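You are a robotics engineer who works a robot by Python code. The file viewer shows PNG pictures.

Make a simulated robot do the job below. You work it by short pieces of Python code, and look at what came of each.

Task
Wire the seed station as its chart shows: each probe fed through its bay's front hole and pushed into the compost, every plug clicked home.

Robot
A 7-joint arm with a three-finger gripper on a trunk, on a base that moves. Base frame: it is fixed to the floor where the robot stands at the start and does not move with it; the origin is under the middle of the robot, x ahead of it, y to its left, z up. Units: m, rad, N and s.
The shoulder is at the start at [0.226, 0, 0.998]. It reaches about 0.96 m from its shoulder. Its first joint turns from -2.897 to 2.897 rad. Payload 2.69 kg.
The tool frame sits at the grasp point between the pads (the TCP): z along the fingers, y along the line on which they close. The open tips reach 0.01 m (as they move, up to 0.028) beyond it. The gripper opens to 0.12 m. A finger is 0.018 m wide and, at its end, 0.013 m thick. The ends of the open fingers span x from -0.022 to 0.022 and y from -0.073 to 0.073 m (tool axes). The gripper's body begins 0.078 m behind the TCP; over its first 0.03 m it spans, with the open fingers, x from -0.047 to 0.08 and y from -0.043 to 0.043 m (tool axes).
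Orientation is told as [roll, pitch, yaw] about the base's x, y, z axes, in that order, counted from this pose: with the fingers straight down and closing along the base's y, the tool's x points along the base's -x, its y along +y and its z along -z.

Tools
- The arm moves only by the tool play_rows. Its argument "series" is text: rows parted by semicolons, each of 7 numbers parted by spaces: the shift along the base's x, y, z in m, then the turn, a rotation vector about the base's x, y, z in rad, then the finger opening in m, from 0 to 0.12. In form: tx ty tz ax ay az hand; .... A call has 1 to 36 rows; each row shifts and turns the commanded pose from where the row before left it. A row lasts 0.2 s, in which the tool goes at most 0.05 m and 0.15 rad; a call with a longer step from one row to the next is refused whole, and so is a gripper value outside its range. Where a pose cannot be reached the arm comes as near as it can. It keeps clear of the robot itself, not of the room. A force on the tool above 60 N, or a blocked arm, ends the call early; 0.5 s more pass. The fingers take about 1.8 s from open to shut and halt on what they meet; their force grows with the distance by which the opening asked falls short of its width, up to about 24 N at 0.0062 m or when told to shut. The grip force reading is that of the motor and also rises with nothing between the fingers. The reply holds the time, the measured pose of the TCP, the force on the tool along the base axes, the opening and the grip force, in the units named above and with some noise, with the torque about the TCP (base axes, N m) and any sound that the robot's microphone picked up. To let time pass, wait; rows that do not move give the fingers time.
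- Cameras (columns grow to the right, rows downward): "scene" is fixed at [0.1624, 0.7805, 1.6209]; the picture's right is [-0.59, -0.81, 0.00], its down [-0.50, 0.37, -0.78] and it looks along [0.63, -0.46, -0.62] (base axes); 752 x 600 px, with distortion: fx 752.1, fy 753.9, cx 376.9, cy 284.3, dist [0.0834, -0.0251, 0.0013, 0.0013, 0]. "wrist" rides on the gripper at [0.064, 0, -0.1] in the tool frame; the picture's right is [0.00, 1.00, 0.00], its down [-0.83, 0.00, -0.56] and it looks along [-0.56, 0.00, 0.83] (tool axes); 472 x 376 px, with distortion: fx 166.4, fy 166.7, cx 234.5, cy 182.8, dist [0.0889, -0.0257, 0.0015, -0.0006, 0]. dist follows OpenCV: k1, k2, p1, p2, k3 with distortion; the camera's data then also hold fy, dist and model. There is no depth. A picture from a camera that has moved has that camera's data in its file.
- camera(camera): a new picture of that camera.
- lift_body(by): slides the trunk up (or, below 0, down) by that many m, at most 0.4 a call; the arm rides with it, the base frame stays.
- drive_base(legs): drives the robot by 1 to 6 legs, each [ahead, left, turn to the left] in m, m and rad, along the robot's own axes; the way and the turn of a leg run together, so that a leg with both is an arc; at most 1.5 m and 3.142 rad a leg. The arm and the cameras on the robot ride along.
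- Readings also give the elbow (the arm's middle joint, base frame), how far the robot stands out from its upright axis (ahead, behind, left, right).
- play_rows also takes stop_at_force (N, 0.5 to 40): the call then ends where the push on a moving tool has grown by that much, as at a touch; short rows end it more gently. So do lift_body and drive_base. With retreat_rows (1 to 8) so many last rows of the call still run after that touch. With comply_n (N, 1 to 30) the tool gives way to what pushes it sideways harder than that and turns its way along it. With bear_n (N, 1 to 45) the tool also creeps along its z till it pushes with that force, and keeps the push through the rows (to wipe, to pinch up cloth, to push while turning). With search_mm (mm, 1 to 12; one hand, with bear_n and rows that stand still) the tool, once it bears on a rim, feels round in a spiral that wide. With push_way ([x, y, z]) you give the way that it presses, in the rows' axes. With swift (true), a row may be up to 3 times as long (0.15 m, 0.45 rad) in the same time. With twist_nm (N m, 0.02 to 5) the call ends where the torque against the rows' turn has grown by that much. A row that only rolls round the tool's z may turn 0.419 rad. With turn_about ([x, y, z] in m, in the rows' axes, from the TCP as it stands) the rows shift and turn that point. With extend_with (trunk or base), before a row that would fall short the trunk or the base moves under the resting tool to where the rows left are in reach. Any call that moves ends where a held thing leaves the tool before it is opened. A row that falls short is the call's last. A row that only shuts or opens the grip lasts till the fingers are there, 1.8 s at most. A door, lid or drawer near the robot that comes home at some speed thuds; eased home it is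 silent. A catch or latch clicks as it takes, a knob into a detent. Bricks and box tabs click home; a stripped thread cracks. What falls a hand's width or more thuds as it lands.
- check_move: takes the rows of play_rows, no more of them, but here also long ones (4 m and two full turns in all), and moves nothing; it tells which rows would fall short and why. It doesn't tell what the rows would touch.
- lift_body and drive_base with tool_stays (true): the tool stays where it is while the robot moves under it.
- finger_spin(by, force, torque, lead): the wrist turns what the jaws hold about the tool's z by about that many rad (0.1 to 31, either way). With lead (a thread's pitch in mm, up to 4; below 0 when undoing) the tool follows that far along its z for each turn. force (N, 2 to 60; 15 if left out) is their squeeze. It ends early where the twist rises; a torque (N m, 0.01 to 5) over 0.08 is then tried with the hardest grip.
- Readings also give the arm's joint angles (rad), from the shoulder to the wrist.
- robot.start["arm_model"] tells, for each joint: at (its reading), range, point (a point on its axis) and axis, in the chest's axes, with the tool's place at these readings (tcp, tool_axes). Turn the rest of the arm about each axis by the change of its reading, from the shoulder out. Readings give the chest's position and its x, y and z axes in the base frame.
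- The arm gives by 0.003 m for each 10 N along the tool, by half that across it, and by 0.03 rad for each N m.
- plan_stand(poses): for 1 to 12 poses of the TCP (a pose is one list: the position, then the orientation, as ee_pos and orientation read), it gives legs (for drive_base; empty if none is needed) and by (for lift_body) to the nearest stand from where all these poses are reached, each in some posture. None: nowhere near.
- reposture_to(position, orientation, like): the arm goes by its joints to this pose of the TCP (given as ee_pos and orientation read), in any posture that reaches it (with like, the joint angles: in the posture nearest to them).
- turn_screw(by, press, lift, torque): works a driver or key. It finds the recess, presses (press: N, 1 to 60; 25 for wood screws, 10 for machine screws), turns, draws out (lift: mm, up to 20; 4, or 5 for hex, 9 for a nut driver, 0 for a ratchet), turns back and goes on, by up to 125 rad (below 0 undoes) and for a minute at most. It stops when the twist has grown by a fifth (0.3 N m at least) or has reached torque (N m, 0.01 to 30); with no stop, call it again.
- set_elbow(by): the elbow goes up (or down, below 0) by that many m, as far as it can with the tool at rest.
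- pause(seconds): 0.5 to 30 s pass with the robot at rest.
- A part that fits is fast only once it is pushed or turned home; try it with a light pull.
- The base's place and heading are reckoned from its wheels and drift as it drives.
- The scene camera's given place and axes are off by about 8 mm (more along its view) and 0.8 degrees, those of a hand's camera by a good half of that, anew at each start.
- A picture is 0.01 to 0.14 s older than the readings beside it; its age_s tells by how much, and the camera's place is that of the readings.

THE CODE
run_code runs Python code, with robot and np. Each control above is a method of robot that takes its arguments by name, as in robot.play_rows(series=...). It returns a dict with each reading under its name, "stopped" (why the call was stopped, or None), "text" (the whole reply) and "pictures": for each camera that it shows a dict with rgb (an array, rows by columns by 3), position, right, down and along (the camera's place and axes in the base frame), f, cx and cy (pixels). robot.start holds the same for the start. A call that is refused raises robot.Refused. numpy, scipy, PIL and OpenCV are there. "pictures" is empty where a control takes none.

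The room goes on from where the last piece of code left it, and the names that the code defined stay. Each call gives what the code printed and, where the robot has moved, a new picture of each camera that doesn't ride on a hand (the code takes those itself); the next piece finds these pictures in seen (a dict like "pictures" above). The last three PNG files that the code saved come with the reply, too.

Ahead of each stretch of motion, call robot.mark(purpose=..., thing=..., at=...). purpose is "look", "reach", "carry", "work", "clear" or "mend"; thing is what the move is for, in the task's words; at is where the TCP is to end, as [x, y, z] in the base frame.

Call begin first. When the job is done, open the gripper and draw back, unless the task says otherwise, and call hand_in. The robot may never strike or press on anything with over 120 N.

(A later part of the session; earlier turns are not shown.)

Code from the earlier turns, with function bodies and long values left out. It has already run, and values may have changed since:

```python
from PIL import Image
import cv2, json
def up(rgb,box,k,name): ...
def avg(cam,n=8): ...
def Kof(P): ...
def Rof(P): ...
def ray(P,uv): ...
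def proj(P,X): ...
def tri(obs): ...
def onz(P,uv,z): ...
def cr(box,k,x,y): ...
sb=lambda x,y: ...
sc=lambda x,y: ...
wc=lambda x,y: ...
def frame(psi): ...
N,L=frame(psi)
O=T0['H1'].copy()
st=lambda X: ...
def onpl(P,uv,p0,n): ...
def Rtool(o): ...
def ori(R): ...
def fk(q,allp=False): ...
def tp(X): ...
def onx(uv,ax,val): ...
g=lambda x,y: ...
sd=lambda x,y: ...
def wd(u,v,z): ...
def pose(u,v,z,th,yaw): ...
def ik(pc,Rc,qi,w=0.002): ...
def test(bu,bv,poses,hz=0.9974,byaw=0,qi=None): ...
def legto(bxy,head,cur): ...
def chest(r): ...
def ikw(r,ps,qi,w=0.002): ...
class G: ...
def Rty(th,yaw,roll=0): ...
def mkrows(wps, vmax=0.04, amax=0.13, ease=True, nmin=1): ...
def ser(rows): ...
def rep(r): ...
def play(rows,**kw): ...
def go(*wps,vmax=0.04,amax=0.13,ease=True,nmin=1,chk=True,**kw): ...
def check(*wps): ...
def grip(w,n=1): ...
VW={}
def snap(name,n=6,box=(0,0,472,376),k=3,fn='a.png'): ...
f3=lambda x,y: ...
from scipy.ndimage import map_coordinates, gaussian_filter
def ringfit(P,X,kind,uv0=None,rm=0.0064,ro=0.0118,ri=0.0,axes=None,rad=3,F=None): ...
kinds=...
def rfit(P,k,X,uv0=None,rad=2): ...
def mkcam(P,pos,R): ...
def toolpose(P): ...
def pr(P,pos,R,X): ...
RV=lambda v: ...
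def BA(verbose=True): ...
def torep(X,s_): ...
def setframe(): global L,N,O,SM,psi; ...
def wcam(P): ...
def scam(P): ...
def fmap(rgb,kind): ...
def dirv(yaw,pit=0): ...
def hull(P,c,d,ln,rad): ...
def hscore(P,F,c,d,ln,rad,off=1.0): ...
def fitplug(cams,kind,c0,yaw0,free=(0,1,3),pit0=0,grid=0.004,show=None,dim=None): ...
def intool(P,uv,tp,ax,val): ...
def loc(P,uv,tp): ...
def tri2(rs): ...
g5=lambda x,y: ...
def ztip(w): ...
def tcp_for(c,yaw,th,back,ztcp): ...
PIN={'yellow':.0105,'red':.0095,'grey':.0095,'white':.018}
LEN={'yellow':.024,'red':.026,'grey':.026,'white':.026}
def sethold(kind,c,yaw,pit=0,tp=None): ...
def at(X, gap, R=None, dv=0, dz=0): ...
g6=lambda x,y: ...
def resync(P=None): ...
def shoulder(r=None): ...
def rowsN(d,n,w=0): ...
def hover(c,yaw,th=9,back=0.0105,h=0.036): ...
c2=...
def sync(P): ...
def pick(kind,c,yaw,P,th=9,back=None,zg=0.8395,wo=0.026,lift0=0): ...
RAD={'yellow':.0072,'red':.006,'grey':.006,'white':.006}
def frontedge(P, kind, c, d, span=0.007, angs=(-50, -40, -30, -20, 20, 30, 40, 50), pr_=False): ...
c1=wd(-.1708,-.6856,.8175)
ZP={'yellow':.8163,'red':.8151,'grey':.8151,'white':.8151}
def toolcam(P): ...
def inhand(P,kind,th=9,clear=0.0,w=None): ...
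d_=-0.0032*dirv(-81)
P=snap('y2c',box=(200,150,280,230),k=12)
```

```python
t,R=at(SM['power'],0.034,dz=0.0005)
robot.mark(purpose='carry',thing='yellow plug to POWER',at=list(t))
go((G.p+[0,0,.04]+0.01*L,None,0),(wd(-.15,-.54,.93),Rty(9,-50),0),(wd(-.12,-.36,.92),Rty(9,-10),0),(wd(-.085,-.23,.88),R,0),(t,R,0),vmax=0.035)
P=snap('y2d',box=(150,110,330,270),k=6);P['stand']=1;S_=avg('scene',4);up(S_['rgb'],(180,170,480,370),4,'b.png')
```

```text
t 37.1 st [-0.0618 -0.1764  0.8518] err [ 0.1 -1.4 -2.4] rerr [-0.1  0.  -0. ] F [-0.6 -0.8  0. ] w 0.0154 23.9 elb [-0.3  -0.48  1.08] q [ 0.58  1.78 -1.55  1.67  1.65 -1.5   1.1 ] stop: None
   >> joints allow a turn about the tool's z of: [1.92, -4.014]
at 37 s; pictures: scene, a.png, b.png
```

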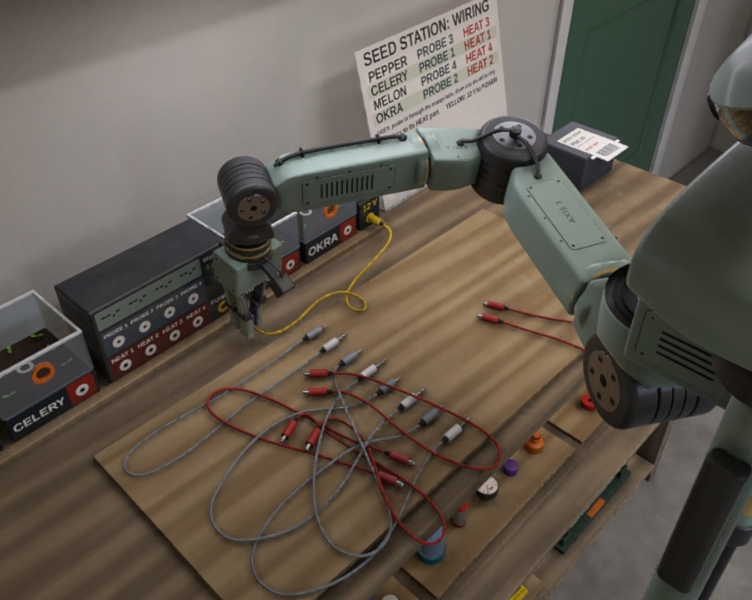

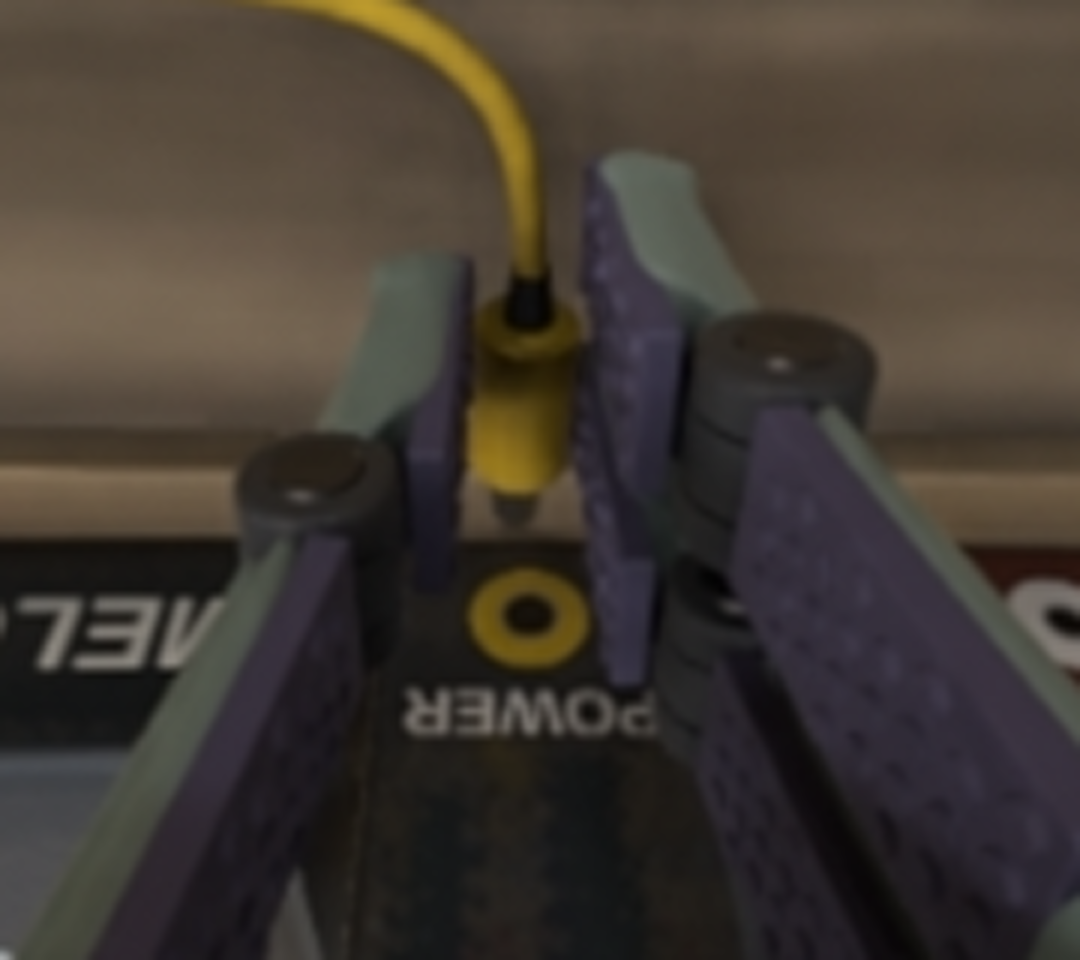

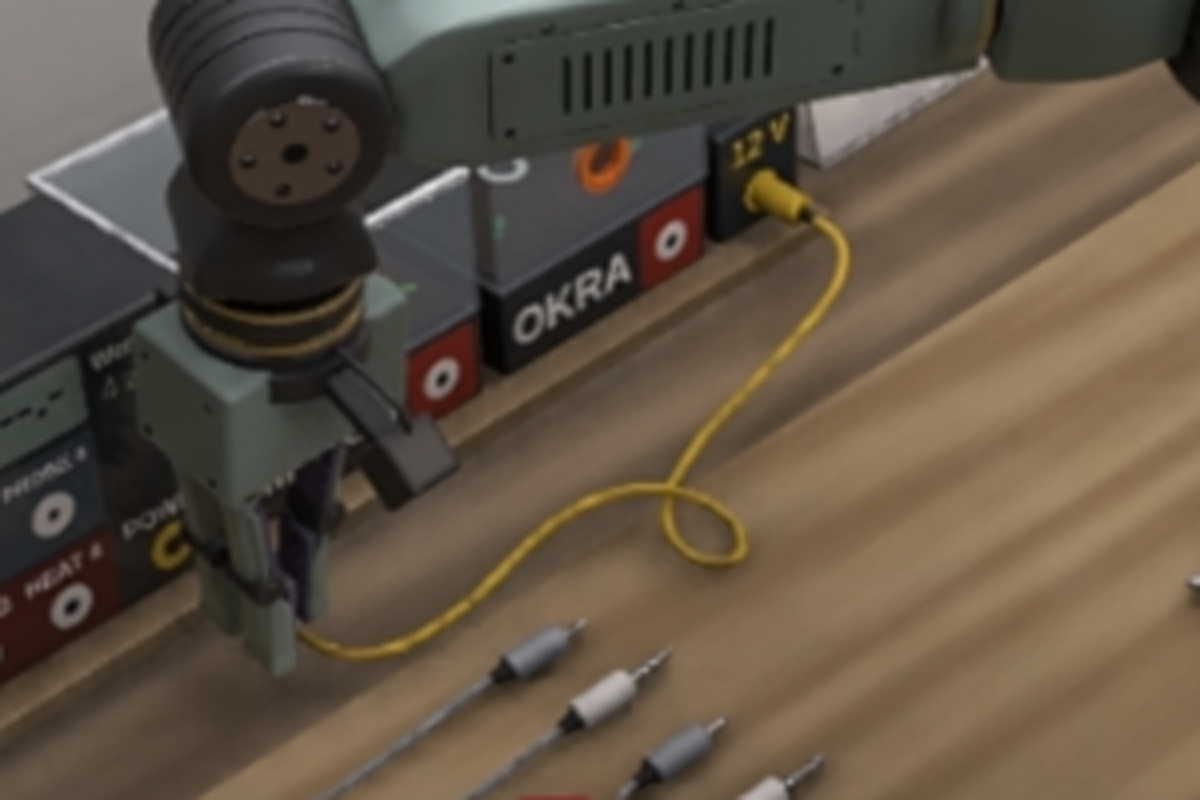

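```python
def pinlat(P,kind):
    Tc=toolcam(P);F=gaussian_filter(fmap(P['rgb'],kind),0.5);ys=np.arange(-.011,.011,.0002)
    X0=G.hs-G.hd*0.002+np.array([-G.hd[2],0,G.hd[0]])*0.002
    uv=pr(Tc,Tc['position'],Rof(Tc),X0+np.outer(ys,[0,1,0]));pf=map_coordinates(F,[uv[:,1],uv[:,0]],order=3)
    g=np.gradient(gaussian_filter(pf,3));return (ys[np.argmax(g)]+ys[np.argmin(g)])/2
def aim(P,sock,ylat=None,fn='a.png',remeasure=True):
    kind=G.kind
    if remeasure:
        s_=frontedge(toolcam(P),kind,G.hs-G.hd*LEN[kind]/2,G.hd,span=.004);print('front edge moved',round(s_*1e3,1));
    dp=sync(P);p_,R_=toolpose(P);Wc=mkcam(P,G.p+G.R@G.mp,G.R@G.mR);Wc=mkcam(P,G.p+R_@G.mp,R_@G.mR)
    uv,s_=ringfit(Wc,wd(*SM[sock]),kinds[sock],rm=.0066,ro=.0108,rad=3)
    X=st(onpl(Wc,uv,O,N));yb=pinlat(P,kind);y=ylat if ylat is not None else yb-0.0004
    print('socket',X,'model',SM[sock],'score',round(s_),'body lat',round(yb*1e3,1))
    X[2]=0.65*X[2]+0.35*SM[sock][2]
    G.tipy=y;G.sock=X;P['obs']={sock:uv}
    b=(205,160);k=12;im=cv2.resize(np.ascontiguousarray(P['rgb'][b[1]:b[1]+70,b[0]:b[0]+64]),None,fx=k,fy=k,interpolation=cv2.INTER_CUBIC);im=(255*(im/255.)**0.7).astype(np.uint8)
    Tc=toolcam(P)
    for q in (uv,proj(Tc,G.hs+G.hd*PIN[kind]+[0,y,0])[0]): cv2.drawMarker(im,tuple(((q-b+.5)*k).astype(int).tolist()),(0,255,255),cv2.MARKER_CROSS,24,1)
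    Image.fromarray(im).save(fn);return X
def FN(r):
    for l in r['text'].split('\n'):
        if l.startswith('mean force'): return np.array(json.loads(l.split(':')[1]))@N
    return np.dot(r['contact_force'],N)
def enter(name,dz=0.0006):
    kind=G.kind;g0=PIN[kind]+0.004
    t,R=at(G.sock,g0,R=G.R,dv=-G.tipy,dz=dz)
    robot.mark(purpose='work',thing=name,at=list(t+g0*N))
    rows=mkrows([(t,R,0)],vmax=0.011)
    play(rows)
    n=int(round((g0-0.0065)/0.0016));G.home=t+g0*N
    r=play(rowsN((g0-0.0065)/n,n),stop_at_force=5);print('shoulder',shoulder())
    return not r['stopped'] or shoulder()[0]>-0.0075
def press(over=0.004):
    gap=(G.home-G.p)@N+over;n=int(np.ceil(gap/0.0022))
    r=play(rowsN(gap/n,n));print('shoulder',shoulder());snapd='snap' in r['text'] or 'click' in r['text']
    return snapd
def tug():
    f=np.dot(G.r['contact_force'],N);d=(max(-f,0)+3)/3100.
    r=play(rowsN(-d/2,2)+[[0]*7]*3);f=FN(r);print('pull',round(f,1),'shoulder',shoulder());return f
X=aim(P,'power')
if enter('yellow plug into POWER'):
    sn=press();print('snap',sn)
    if sn: tug()
P=snap('y2e',box=(200,150,280,230),k=12,fn='b.png')
```

```text
front edge moved 0.2
socket [-0.     -0.1751  0.8332] model [ 0.0003 -0.1751  0.831 ] score 39 body lat -1.4
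t 38.2 st [-0.0427 -0.1723  0.8566] err [-0.4  0.9  0.8] rerr [-0.1  0.   0.1] F [ 0.  -0.4 -0.2] w 0.0154 23.9 elb [-0.29 -0.47  1.07] q [ 0.54  1.78 -1.55  1.59  1.64 -1.51  1.05] stop: None
   >> joints allow a turn about the tool's z of: [1.92, -4.014]
t 39.6 st [-0.0358 -0.173   0.8556] err [-1.4  0.  -0.2] rerr [-0.3  0.2  0. ] F [-4.1 -3.3 -0.7] w 0.0154 24.0 elb [-0.28 -0.46  1.07] q [ 0.52  1.77 -1.55  1.55  1.64 -1.52  1.03] stop: None
   >> joints allow a turn about the tool's z of: [2.094, -4.014]
shoulder [-0.0078 -0.173   0.8328]
t 41.0 st [-0.0281 -0.1733  0.8569] err [-4.1 -0.8  1.1] rerr [-0.3  0.8 -0. ] F [-12.1  -2.8   0.4] w 0.0154 24.0 elb [-0.28 -0.46  1.07] q [ 0.5   1.77 -1.55  1.51  1.64 -1.53  1.  ] stop: None
   >> joints allow a turn about the tool's z of: [1.92, -4.014]
   >> heard: snap
shoulder [-0.0002 -0.1733  0.8341]
snap True
t 42.1 st [-0.0284 -0.1734  0.8564] err [ 0.4 -0.1  0.6] rerr [-0.  -0.1  0. ] F [ 3.8 -0.  -0.8] w 0.0154 23.9 elb [-0.28 -0.46  1.07] q [ 0.52  1.77 -1.55  1.53  1.63 -1.52  1.02] stop: None
   >> mean force: [2.98, 0.35, -0.65]
   >> joints allow a turn about the tool's z of: [2.094, -4.014]
pull 3.0 shoulder [-0.0005 -0.1734  0.8336]
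at 42 s; pictures: scene, a.png, b.png
```

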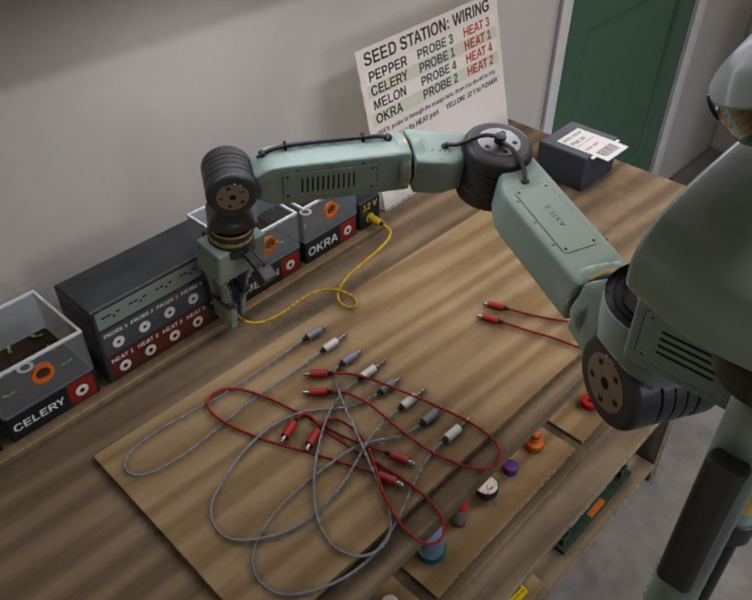

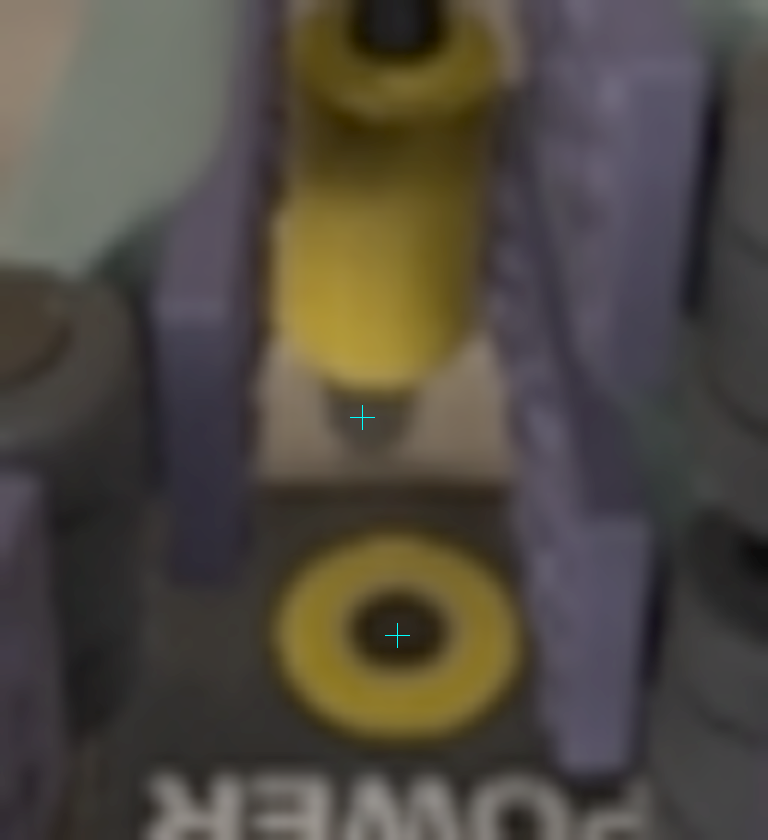

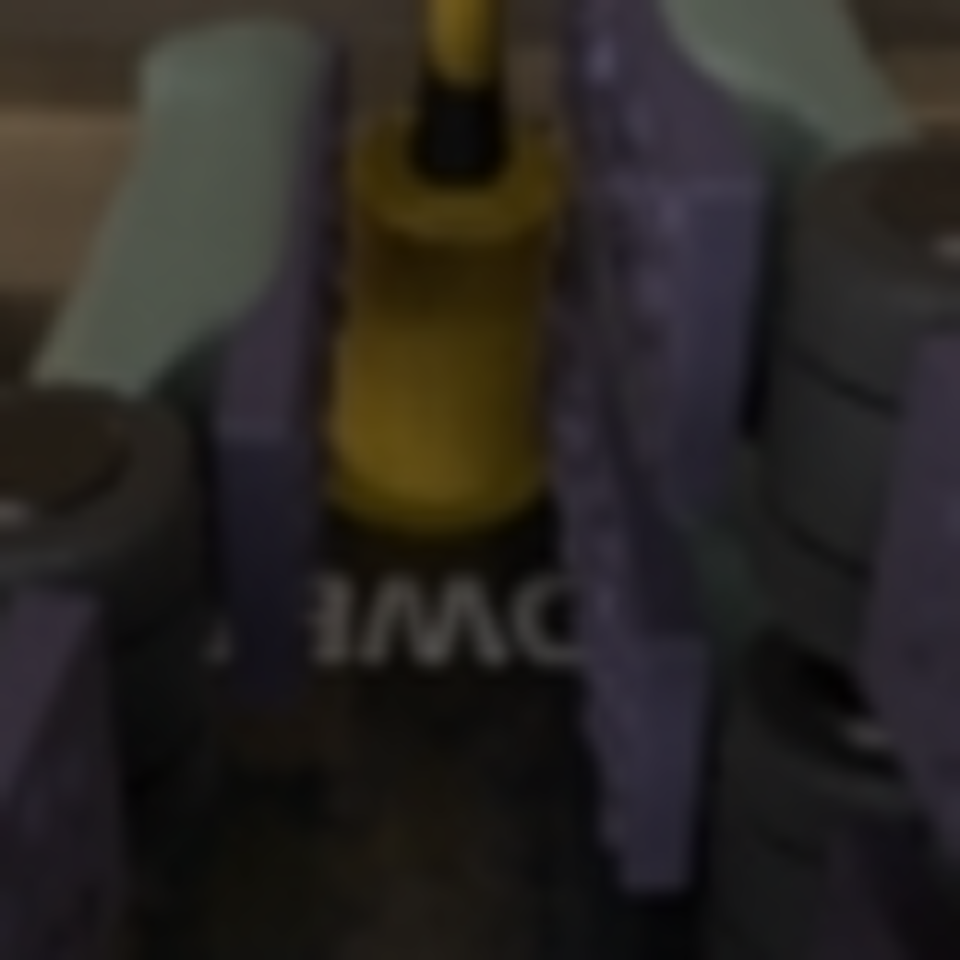

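```python
def release(name,w=0.026):
    robot.mark(purpose='clear',thing=name,at=list(G.p+[0,0,.03]-0.008*N))
    return play([list(0.0009*N)+[0,0,0,0.019],[0,0,0,0,0,0,w]])
def locate(kind,uv,yaw,n=6,show='b.png',S_=None):
    S_=S_ or avg('scene',n);SC=scam(S_)
    c,yw,pt,x=fitplug([SC],kind,onz(SC,uv,ZP[kind]),yaw,show=show,grid=.002);return c,yw
def refine(name,kind,c,yaw,fn='a.png',show='b.png'):
    P=snap(name,fn=fn);P['stand']=G.stand;Wc=wcam(P)
    c,yw,pt,x=fitplug([Wc],kind,c,yaw,show=show)
    s_=frontedge(Wc,kind,c,dirv(yw),span=.005);c=c+dirv(yw)*s_;print('front edge shift',round(s_*1e3,1),st(c),round(yw,1))
    return P,c,yw
cD,yD=locate('red',(496.3,305.3),22)
release('yellow plug in POWER')
t,R=hover(cD,yD,back=.010)
robot.mark(purpose='reach',thing='red plug for OKRA',at=list(t))
go((G.p+[0,0,.03]-0.01*N,None,.026),(wd(-.12,-.26,.905),Rty(9,8),.026),(t+[0,0,.012]+.03*L+.02*N,R,.026),(t,R,.026))
P,cD,yD=refine('rD1a','red',cD,yD)
```

```text
fit red [-305.  -483.7  815.1   21.1    0.    25.5    5.8] score 35.4
t 43.1 st [-0.0264 -0.1729  0.8565] err [1.4 0.7 0.7] rerr [0.3 0.3 0.1] F [-0.3 -0.4  0.2] w 0.0262 0.0 elb [-0.29 -0.46  1.07] q [ 0.52  1.78 -1.56  1.53  1.65 -1.51  1.01] stop: None
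   >> joints allow a turn about the tool's z of: [2.094, -4.014]
t 46.4 st [-0.3167 -0.4878  0.878 ] err [1.  1.1 2.8] rerr [0.  0.3 0.2] F [0.1 0.3 0.4] w 0.0262 0.0 elb [-0.65 -0.67  1.01] q [ 1.77  1.57 -1.2   2.37  1.8  -1.68  0.24] stop: None
   >> joints allow a turn about the tool's z of: [2.793, -3.316]
fit red [-304.6 -483.4  815.1   23.4    0.    25.5    5.8] score 39.5
front edge shift -1.2 [-0.3057 -0.4839  0.8151] 23.4
at 46 s; pictures: scene, a.png, b.png
```

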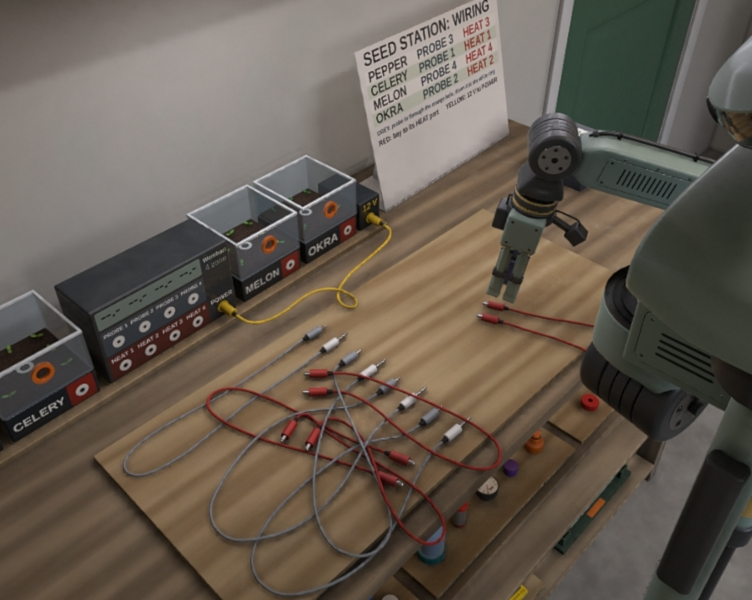

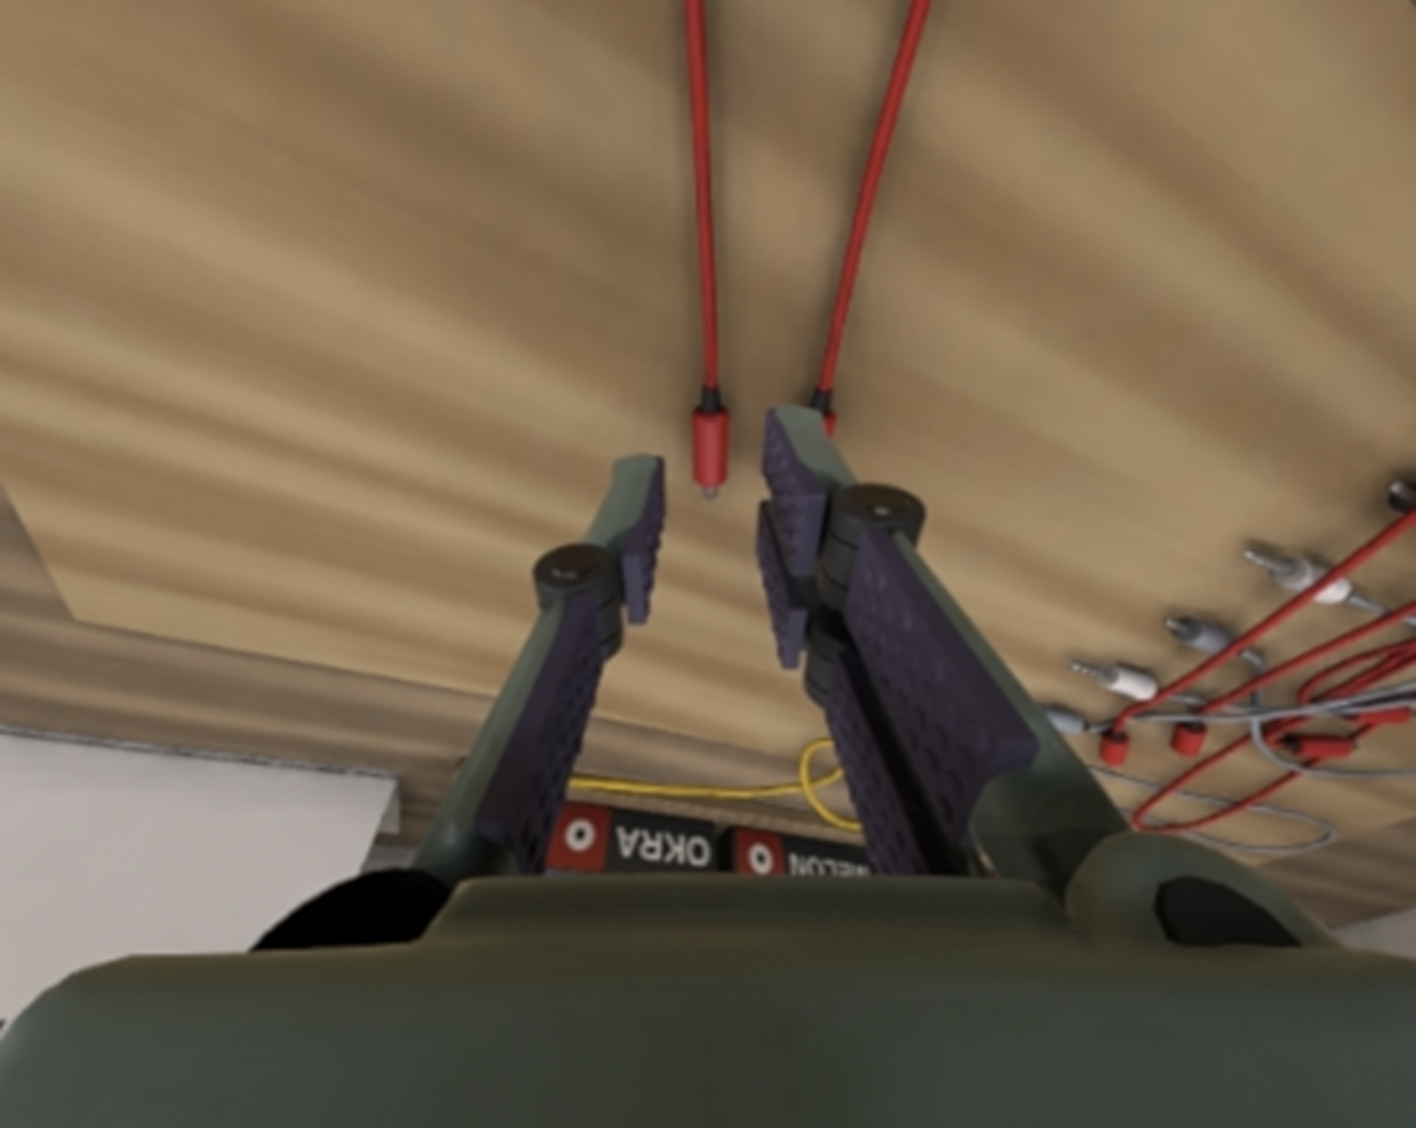

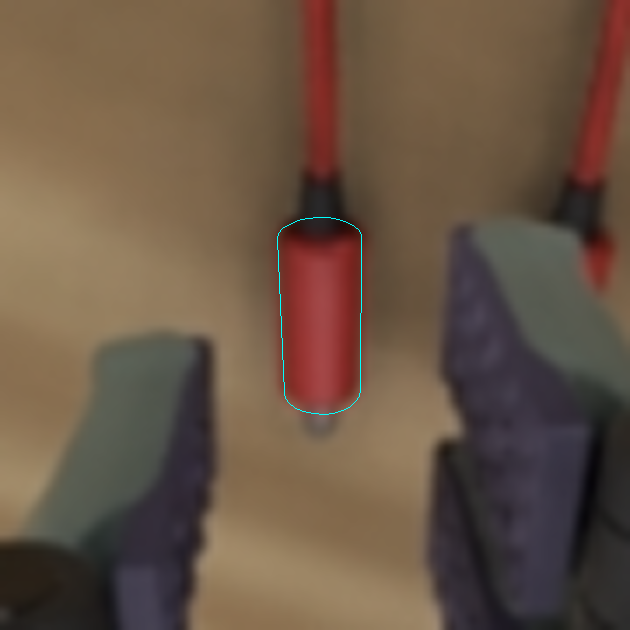

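```python
def pick(kind,c,yaw,P,name,th=9,ahead=0.0235,zg=0.8388,wo=0.023,fn='b.png'):
    back=ahead-LEN[kind]/2
    c=np.array(c,float);dp=sync(P);c=c+[dp[0],dp[1],0]
    t,R=tcp_for(c,yaw,th,back,zg)
    robot.mark(purpose='reach',thing=name,at=list(t))
    rows=mkrows([(t+[0,0,.016],R,wo+.001),(t+[0,0,.0018],R,wo)],vmax=0.018)
    rows=np.vstack([rows,[0,0,-.0006,0,0,0,.017],[0,0,-.0012,0,0,0,.011],[0,0,0,0,0,0,0]])
    r=play(rows);G.kind=kind
    P=snap('held',box=(200,150,280,230),k=10,fn=fn)
    fz=r['contact_force'][2];G.hs,G.hd=inhand(P,kind,th,clear=0 if fz>0.8 else 0.0005)
    return r
r=pick('red',cD,22.5,P,'red plug for OKRA')
if r['grip_width']>0.009 and G.hs[0]<-0.0212:
    t,R=at(SM['okraH'],0.032,dz=0.0015)
    robot.mark(purpose='carry',thing='red plug to OKRA',at=list(t))
    go((G.p+[0,0,.025]+0.012*N,None,0),(wd(-.17,-.475,.885),Rty(9,6),0),(t,R,0),vmax=0.035)
    P=snap('rD1d',fn=None);P['stand']=1;aim(P,'okraH')
```

```text
t 48.6 st [-0.3197 -0.4879  0.839 ] err [-0.9  1.5  0.2] rerr [-0.1  0.3  0.1] F [ 0.1 -0.3  3.6] w 0.0117 23.5 elb [-0.66 -0.67  0.99] q [ 1.8   1.5  -1.3   2.4   1.7  -1.66  0.21] stop: None
   >> joints allow a turn about the tool's z of: [2.793, -3.142]
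shoulder in tool [-0.0232  0.      0.0275] ahead of G 23.5
t 51.2 st [-0.0589 -0.4545  0.8566] err [ 0.1  0.7 -1.3] rerr [-0.2  0.2  0.3] F [-0.3 -0.4 -0.9] w 0.0117 24.4 elb [-0.41 -0.62  1.04] q [ 1.09  1.66 -1.42  1.66  1.59 -1.58  0.56] stop: None
   >> joints allow a turn about the tool's z of: [2.443, -3.491]
front edge moved 0.0
socket [ 0.     -0.4547  0.8337] model [ 0.0001 -0.4551  0.8328] score 77 body lat -0.7
at 51 s; pictures: scene, b.png, a.png
```

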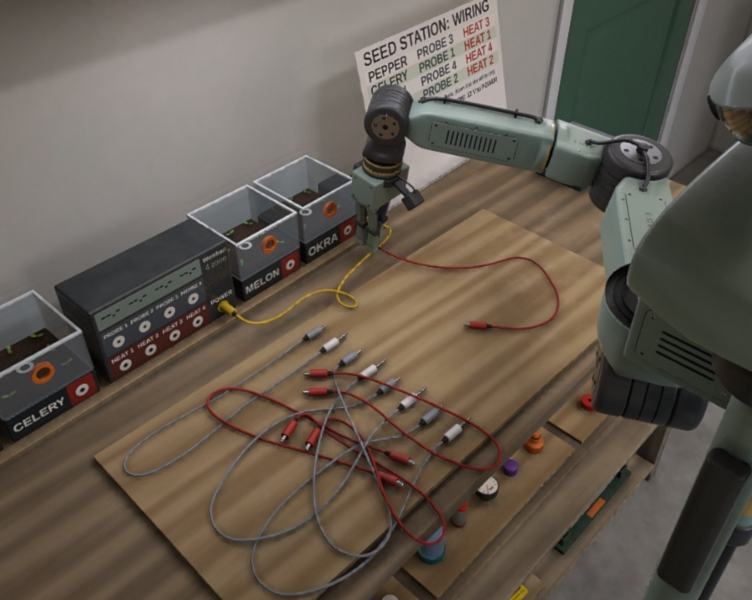

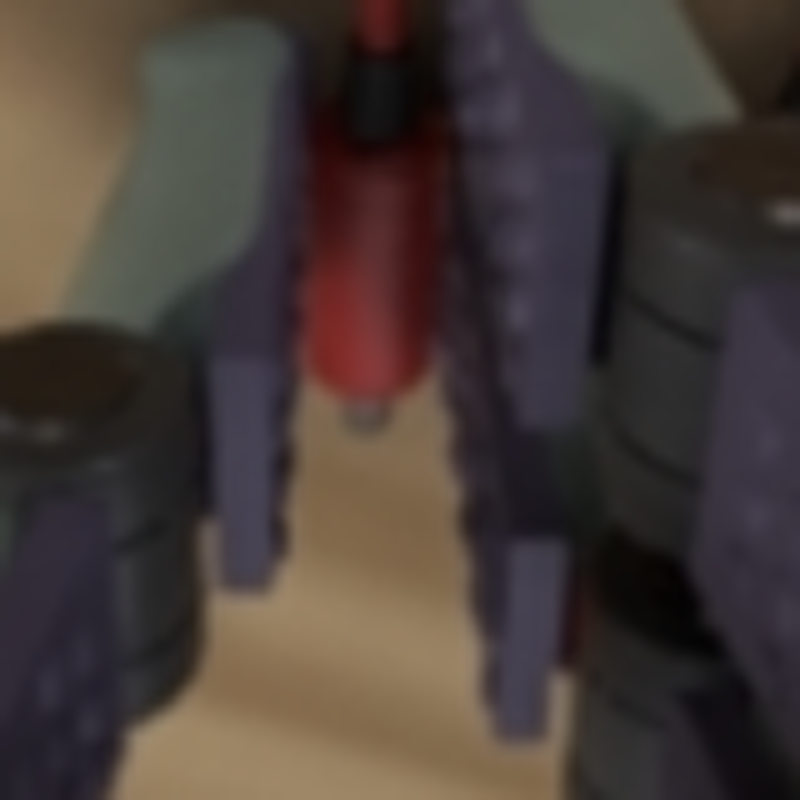

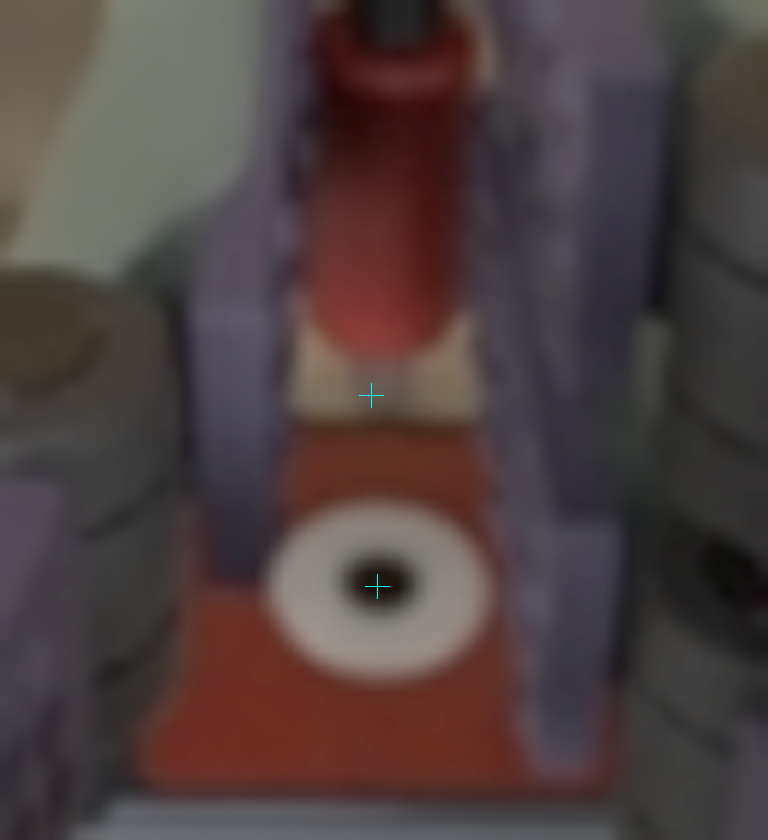

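```python
G.tipy+=0.0005
def plugin(name,dz=0.0008):
    if enter(name,dz):
        sn=press();print('snap',sn)
        if sn: return tug()>1.2
    return False
ok=plugin('red plug into OKRA');print(ok)
P=snap('e',box=(200,150,280,230),k=10,fn='a.png')
cD,yD=locate('red',(478,324.5),35)
```

```text
t 52.4 st [-0.0415 -0.4546  0.8568] err [-0.6 -0.7 -1. ] rerr [-0.3  0.2  0.3] F [-0.7  0.1  0.1] w 0.0117 24.1 elb [-0.4  -0.61  1.04] q [ 1.04  1.66 -1.43  1.58  1.58 -1.58  0.53] stop: None
   >> joints allow a turn about the tool's z of: [2.443, -3.491]
t 53.5 st [-0.0351 -0.4535  0.8576] err [-1.5  0.4 -0.2] rerr [-0.1  0.5  0. ] F [-4.6  0.3  0.2] w 0.0117 23.9 elb [-0.39 -0.6   1.04] q [ 1.03  1.66 -1.44  1.55  1.59 -1.57  0.52] stop: None
   >> joints allow a turn about the tool's z of: [2.443, -3.491]
shoulder [-0.0079 -0.4535  0.834 ]
t 54.8 st [-0.0279 -0.4537  0.8587] err [-4.7 -0.5  0.9] rerr [-0.1  1.1  0.2] F [-15.3   2.8   1.7] w 0.0117 23.9 elb [-0.38 -0.6   1.04] q [ 1.    1.66 -1.44  1.51  1.59 -1.58  0.51] stop: None
   >> joints allow a turn about the tool's z of: [2.443, -3.491]
   >> heard: snap
shoulder [-0.0007 -0.4537  0.8351]
snap True
t 55.9 st [-0.0283 -0.4537  0.8582] err [0.7 0.6 0.4] rerr [0.1 0.2 0.3] F [-0.2  2.4  1. ] w 0.0117 24.0 elb [-0.39 -0.6   1.03] q [ 1.01  1.66 -1.44  1.53  1.58 -1.57  0.51] stop: None
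   >> mean force: [-1.35, 2.44, 1.14]
   >> joints allow a turn about the tool's z of: [2.443, -3.491]
pull -0.8 shoulder [-0.0011 -0.4537  0.8346]
False
fit red [-317.2 -410.9  815.1   67.1    0.    25.5    5.8] score 29.2
at 56 s; pictures: scene, a.png, b.png
```

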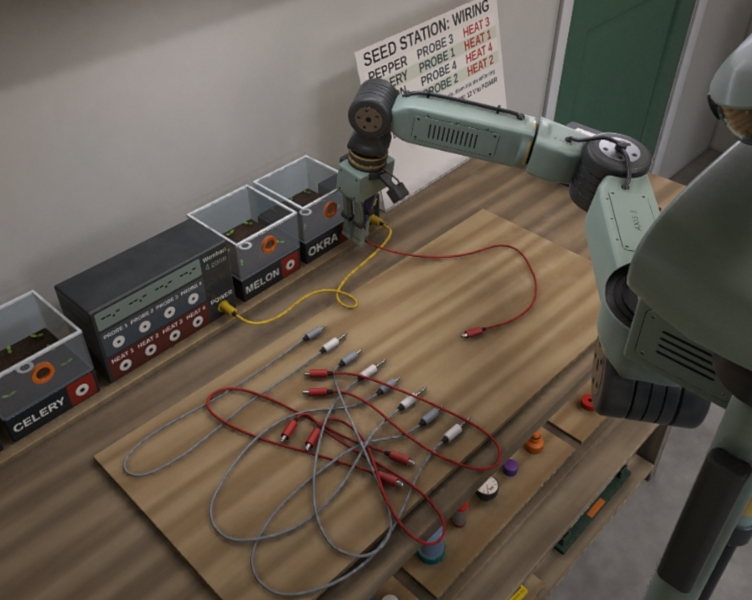

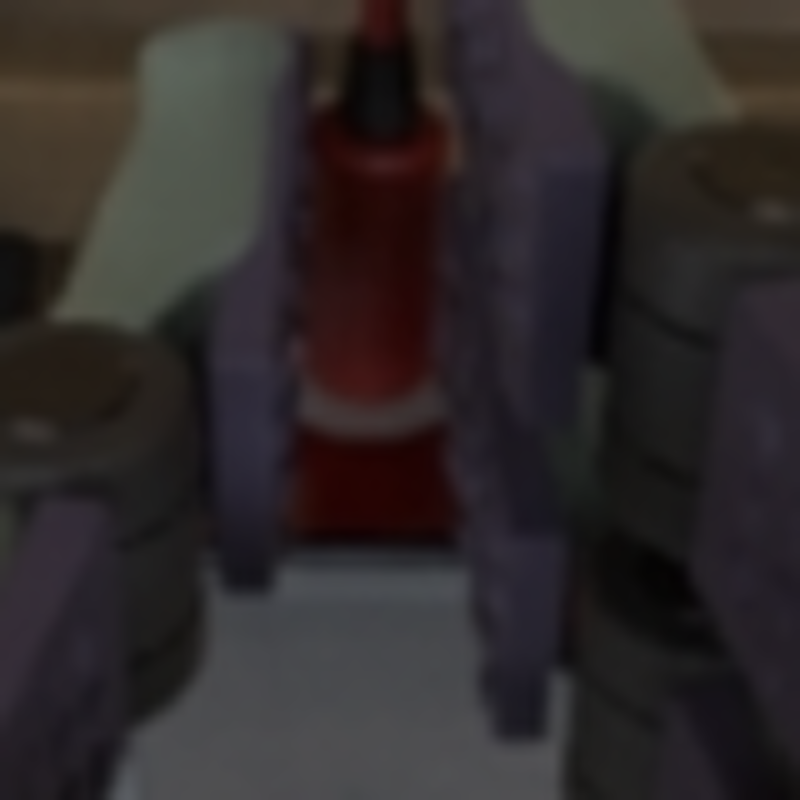

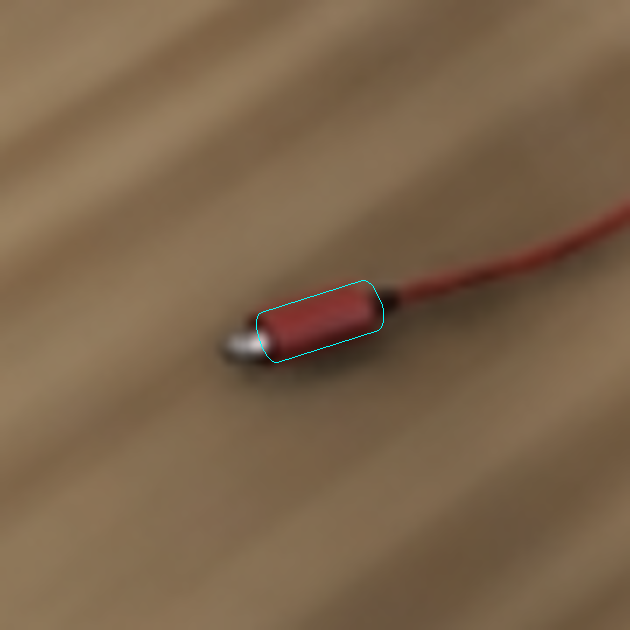

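```python
def tug():
    f=np.dot(G.r['contact_force'],N);d=(max(-f,0)+3)/2750.
    r=play(rowsN(-d/2,2)+[[0]*7]*3);f=FN(r);print('pull',round(f,1),'shoulder',shoulder())
    if f<1.2 and shoulder()[0]>-0.0025:
        r=play(rowsN(-(3-f)/2750,1)+[[0]*7]*3);f=FN(r);print('pull',round(f,1),'shoulder',shoulder())
    return f
r=play(rowsN(-.0014,1)+[[0]*7]*3);f=FN(r);print(f,shoulder())
if f>1.2:
    release('red plug in OKRA')
    t,R=hover(cD,yD,back=.010)
    robot.mark(purpose='reach',thing='red plug for HEAT 2',at=list(t))
    go((G.p+[0,0,.03]-0.01*N,None,.026),(wd(-.18,-.44,.9),Rty(9,35),.026),(t,R,.026))
    P,cD,yD=refine('rD2a','red',cD,yD)
```

```text
t 56.8 st [-0.0284 -0.4535  0.8579] err [2.  1.  0.1] rerr [0.1 0.  0.3] F [3.2 2.6 0.1] w 0.0117 23.4 elb [-0.39 -0.6   1.04] q [ 1.02  1.66 -1.44  1.53  1.58 -1.57  0.52] stop: None
   >> mean force: [3.17, 3.47, -0.37]
   >> joints allow a turn about the tool's z of: [2.443, -3.491]
3.7898021819965484 [-0.0012 -0.4535  0.8343]
t 58.2 st [-0.0302 -0.4539  0.8571] err [-0.6  0.  -0.7] rerr [0.1 0.1 0.3] F [-0.   0.9  0.3] w 0.0257 0.0 elb [-0.39 -0.6   1.04] q [ 1.02  1.66 -1.44  1.54  1.58 -1.57  0.52] stop: None
   >> joints allow a turn about the tool's z of: [2.443, -3.491]
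t 61.1 st [-0.3238 -0.4242  0.8744] err [-1.1 -0.8 -0.8] rerr [-0.1 -0.2 -0. ] F [-0.6  0.2  0.3] w 0.0257 0.2 elb [-0.6  -0.68  1.  ] q [ 1.65  1.54 -1.21  2.41  1.88 -1.69 -0.38] stop: None
   >> joints allow a turn about the tool's z of: [2.443, -2.618]
fit red [-315.7 -408.   815.1   66.1    0.    25.5    5.8] score 36.3
front edge shift -1.0 [-0.3161 -0.4089  0.8151] 66.1
at 61 s; pictures: scene, a.png, b.png
```

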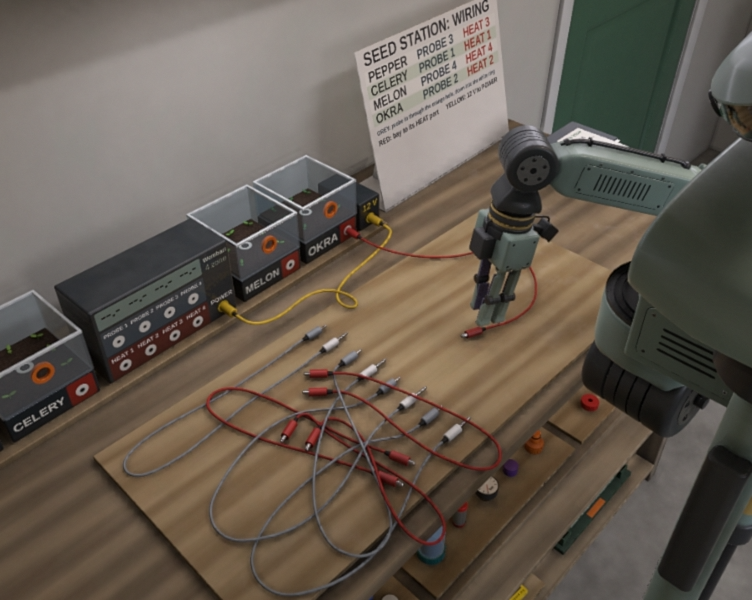

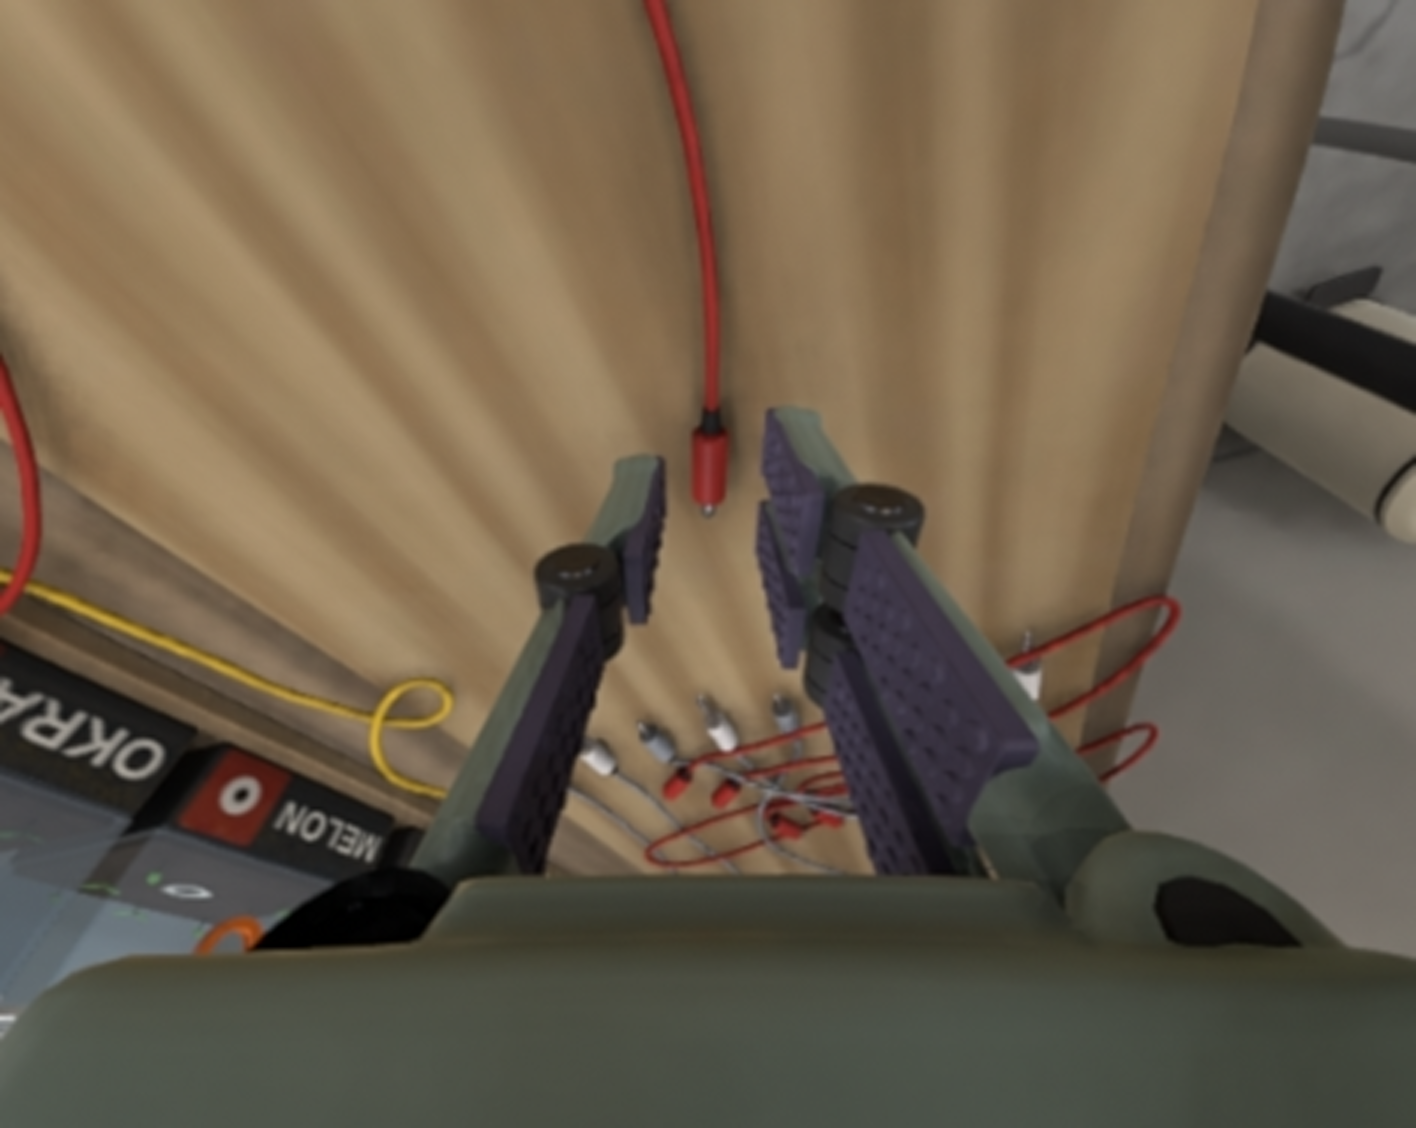

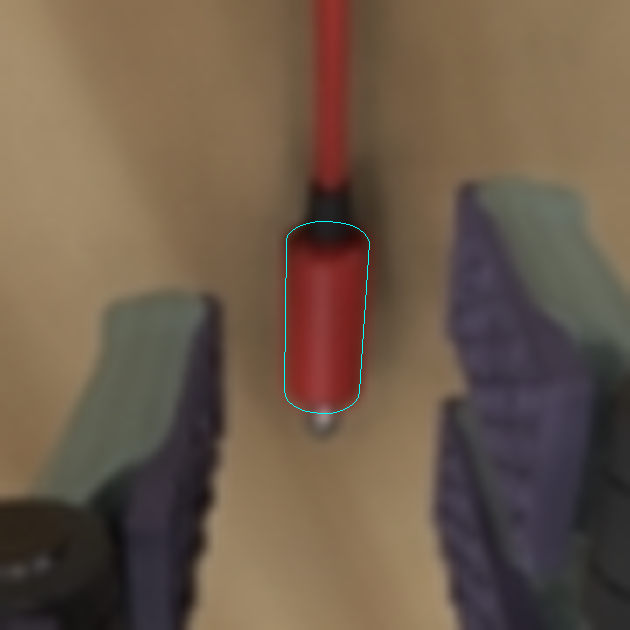

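```python
def aim(P,sock,ylat=None,fn='a.png'):
    kind=G.kind
    s_=frontedge(toolcam(P),kind,G.hs-G.hd*LEN[kind]/2,G.hd,span=.004);print('front edge moved',round(s_*1e3,1))
    dp=sync(P);p_,R_=toolpose(P);Wc=mkcam(P,G.p+R_@G.mp,R_@G.mR)
    uv,s_=ringfit(Wc,wd(*SM[sock]),kinds[sock],rm=.0066,ro=.0108,rad=3)
    X=st(onpl(Wc,uv,O,N));yb=pinlat(P,kind);y=ylat if ylat is not None else yb-0.0001
    print('socket',X,'model',SM[sock],'score',round(s_),'body lat',round(yb*1e3,1))
    X[2]=0.65*X[2]+0.35*SM[sock][2]
    G.tipy=y;G.sock=X;P['obs']={sock:uv}
    b=(205,160);k=12;im=cv2.resize(np.ascontiguousarray(P['rgb'][b[1]:b[1]+70,b[0]:b[0]+64]),None,fx=k,fy=k,interpolation=cv2.INTER_CUBIC);im=(255*(im/255.)**0.7).astype(np.uint8)
    Tc=toolcam(P)
    for q in (uv,proj(Tc,G.hs+G.hd*PIN[kind]+[0,y,0])[0]): cv2.drawMarker(im,tuple(((q-b+.5)*k).astype(int).tolist()),(0,255,255),cv2.MARKER_CROSS,24,1)
    Image.fromarray(im).save(fn);return X
r=pick('red',cD,66,P,'red plug for HEAT 2')
if r['grip_width']>0.009 and G.hs[0]<-0.0212:
    t,R=at(SM['H2'],0.032,dz=0.0015)
    robot.mark(purpose='carry',thing='red plug to HEAT 2',at=list(t))
    go((G.p+[0,0,.03]+0.012*N,None,0),(wd(-.16,-.36,.905),Rty(9,50),0),(wd(-.085,-.26,.9),Rty(9,50),0),(wd(-.075,-.13,.88),Rty(9,25),0),(t,R,0),vmax=0.035)
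    P=snap('rD2d',fn=None);P['stand']=1;aim(P,'H2')
```

```text
t 63.3 st [-0.3199 -0.4207  0.8399] err [1.4 1.1 1.1] rerr [0.1 0.  0.1] F [0.5 0.6 3.7] w 0.0119 23.7 elb [-0.61 -0.67  0.98] q [ 1.66  1.49 -1.3   2.44  1.78 -1.66 -0.36] stop: None
   >> joints allow a turn about the tool's z of: [3.491, -2.618]
shoulder in tool [-0.0212  0.      0.0272] ahead of G 21.5
t 67.3 st [-0.0569 -0.0406  0.8565] err [0.1 1.4 0.5] rerr [-0.2  0.3  0.2] F [-0.8 -0.1  0.6] w 0.0119 23.8 elb [-0.26 -0.36  1.08] q [ 0.23  1.79 -1.59  1.43  1.66 -1.53  1.18] stop: None
   >> joints allow a turn about the tool's z of: [1.92, -4.189]
front edge moved -0.4
socket [-0.     -0.0418  0.8326] model [ 0.     -0.042   0.8309] score 74 body lat -1.2
at 67 s; pictures: scene, b.png, a.png
```

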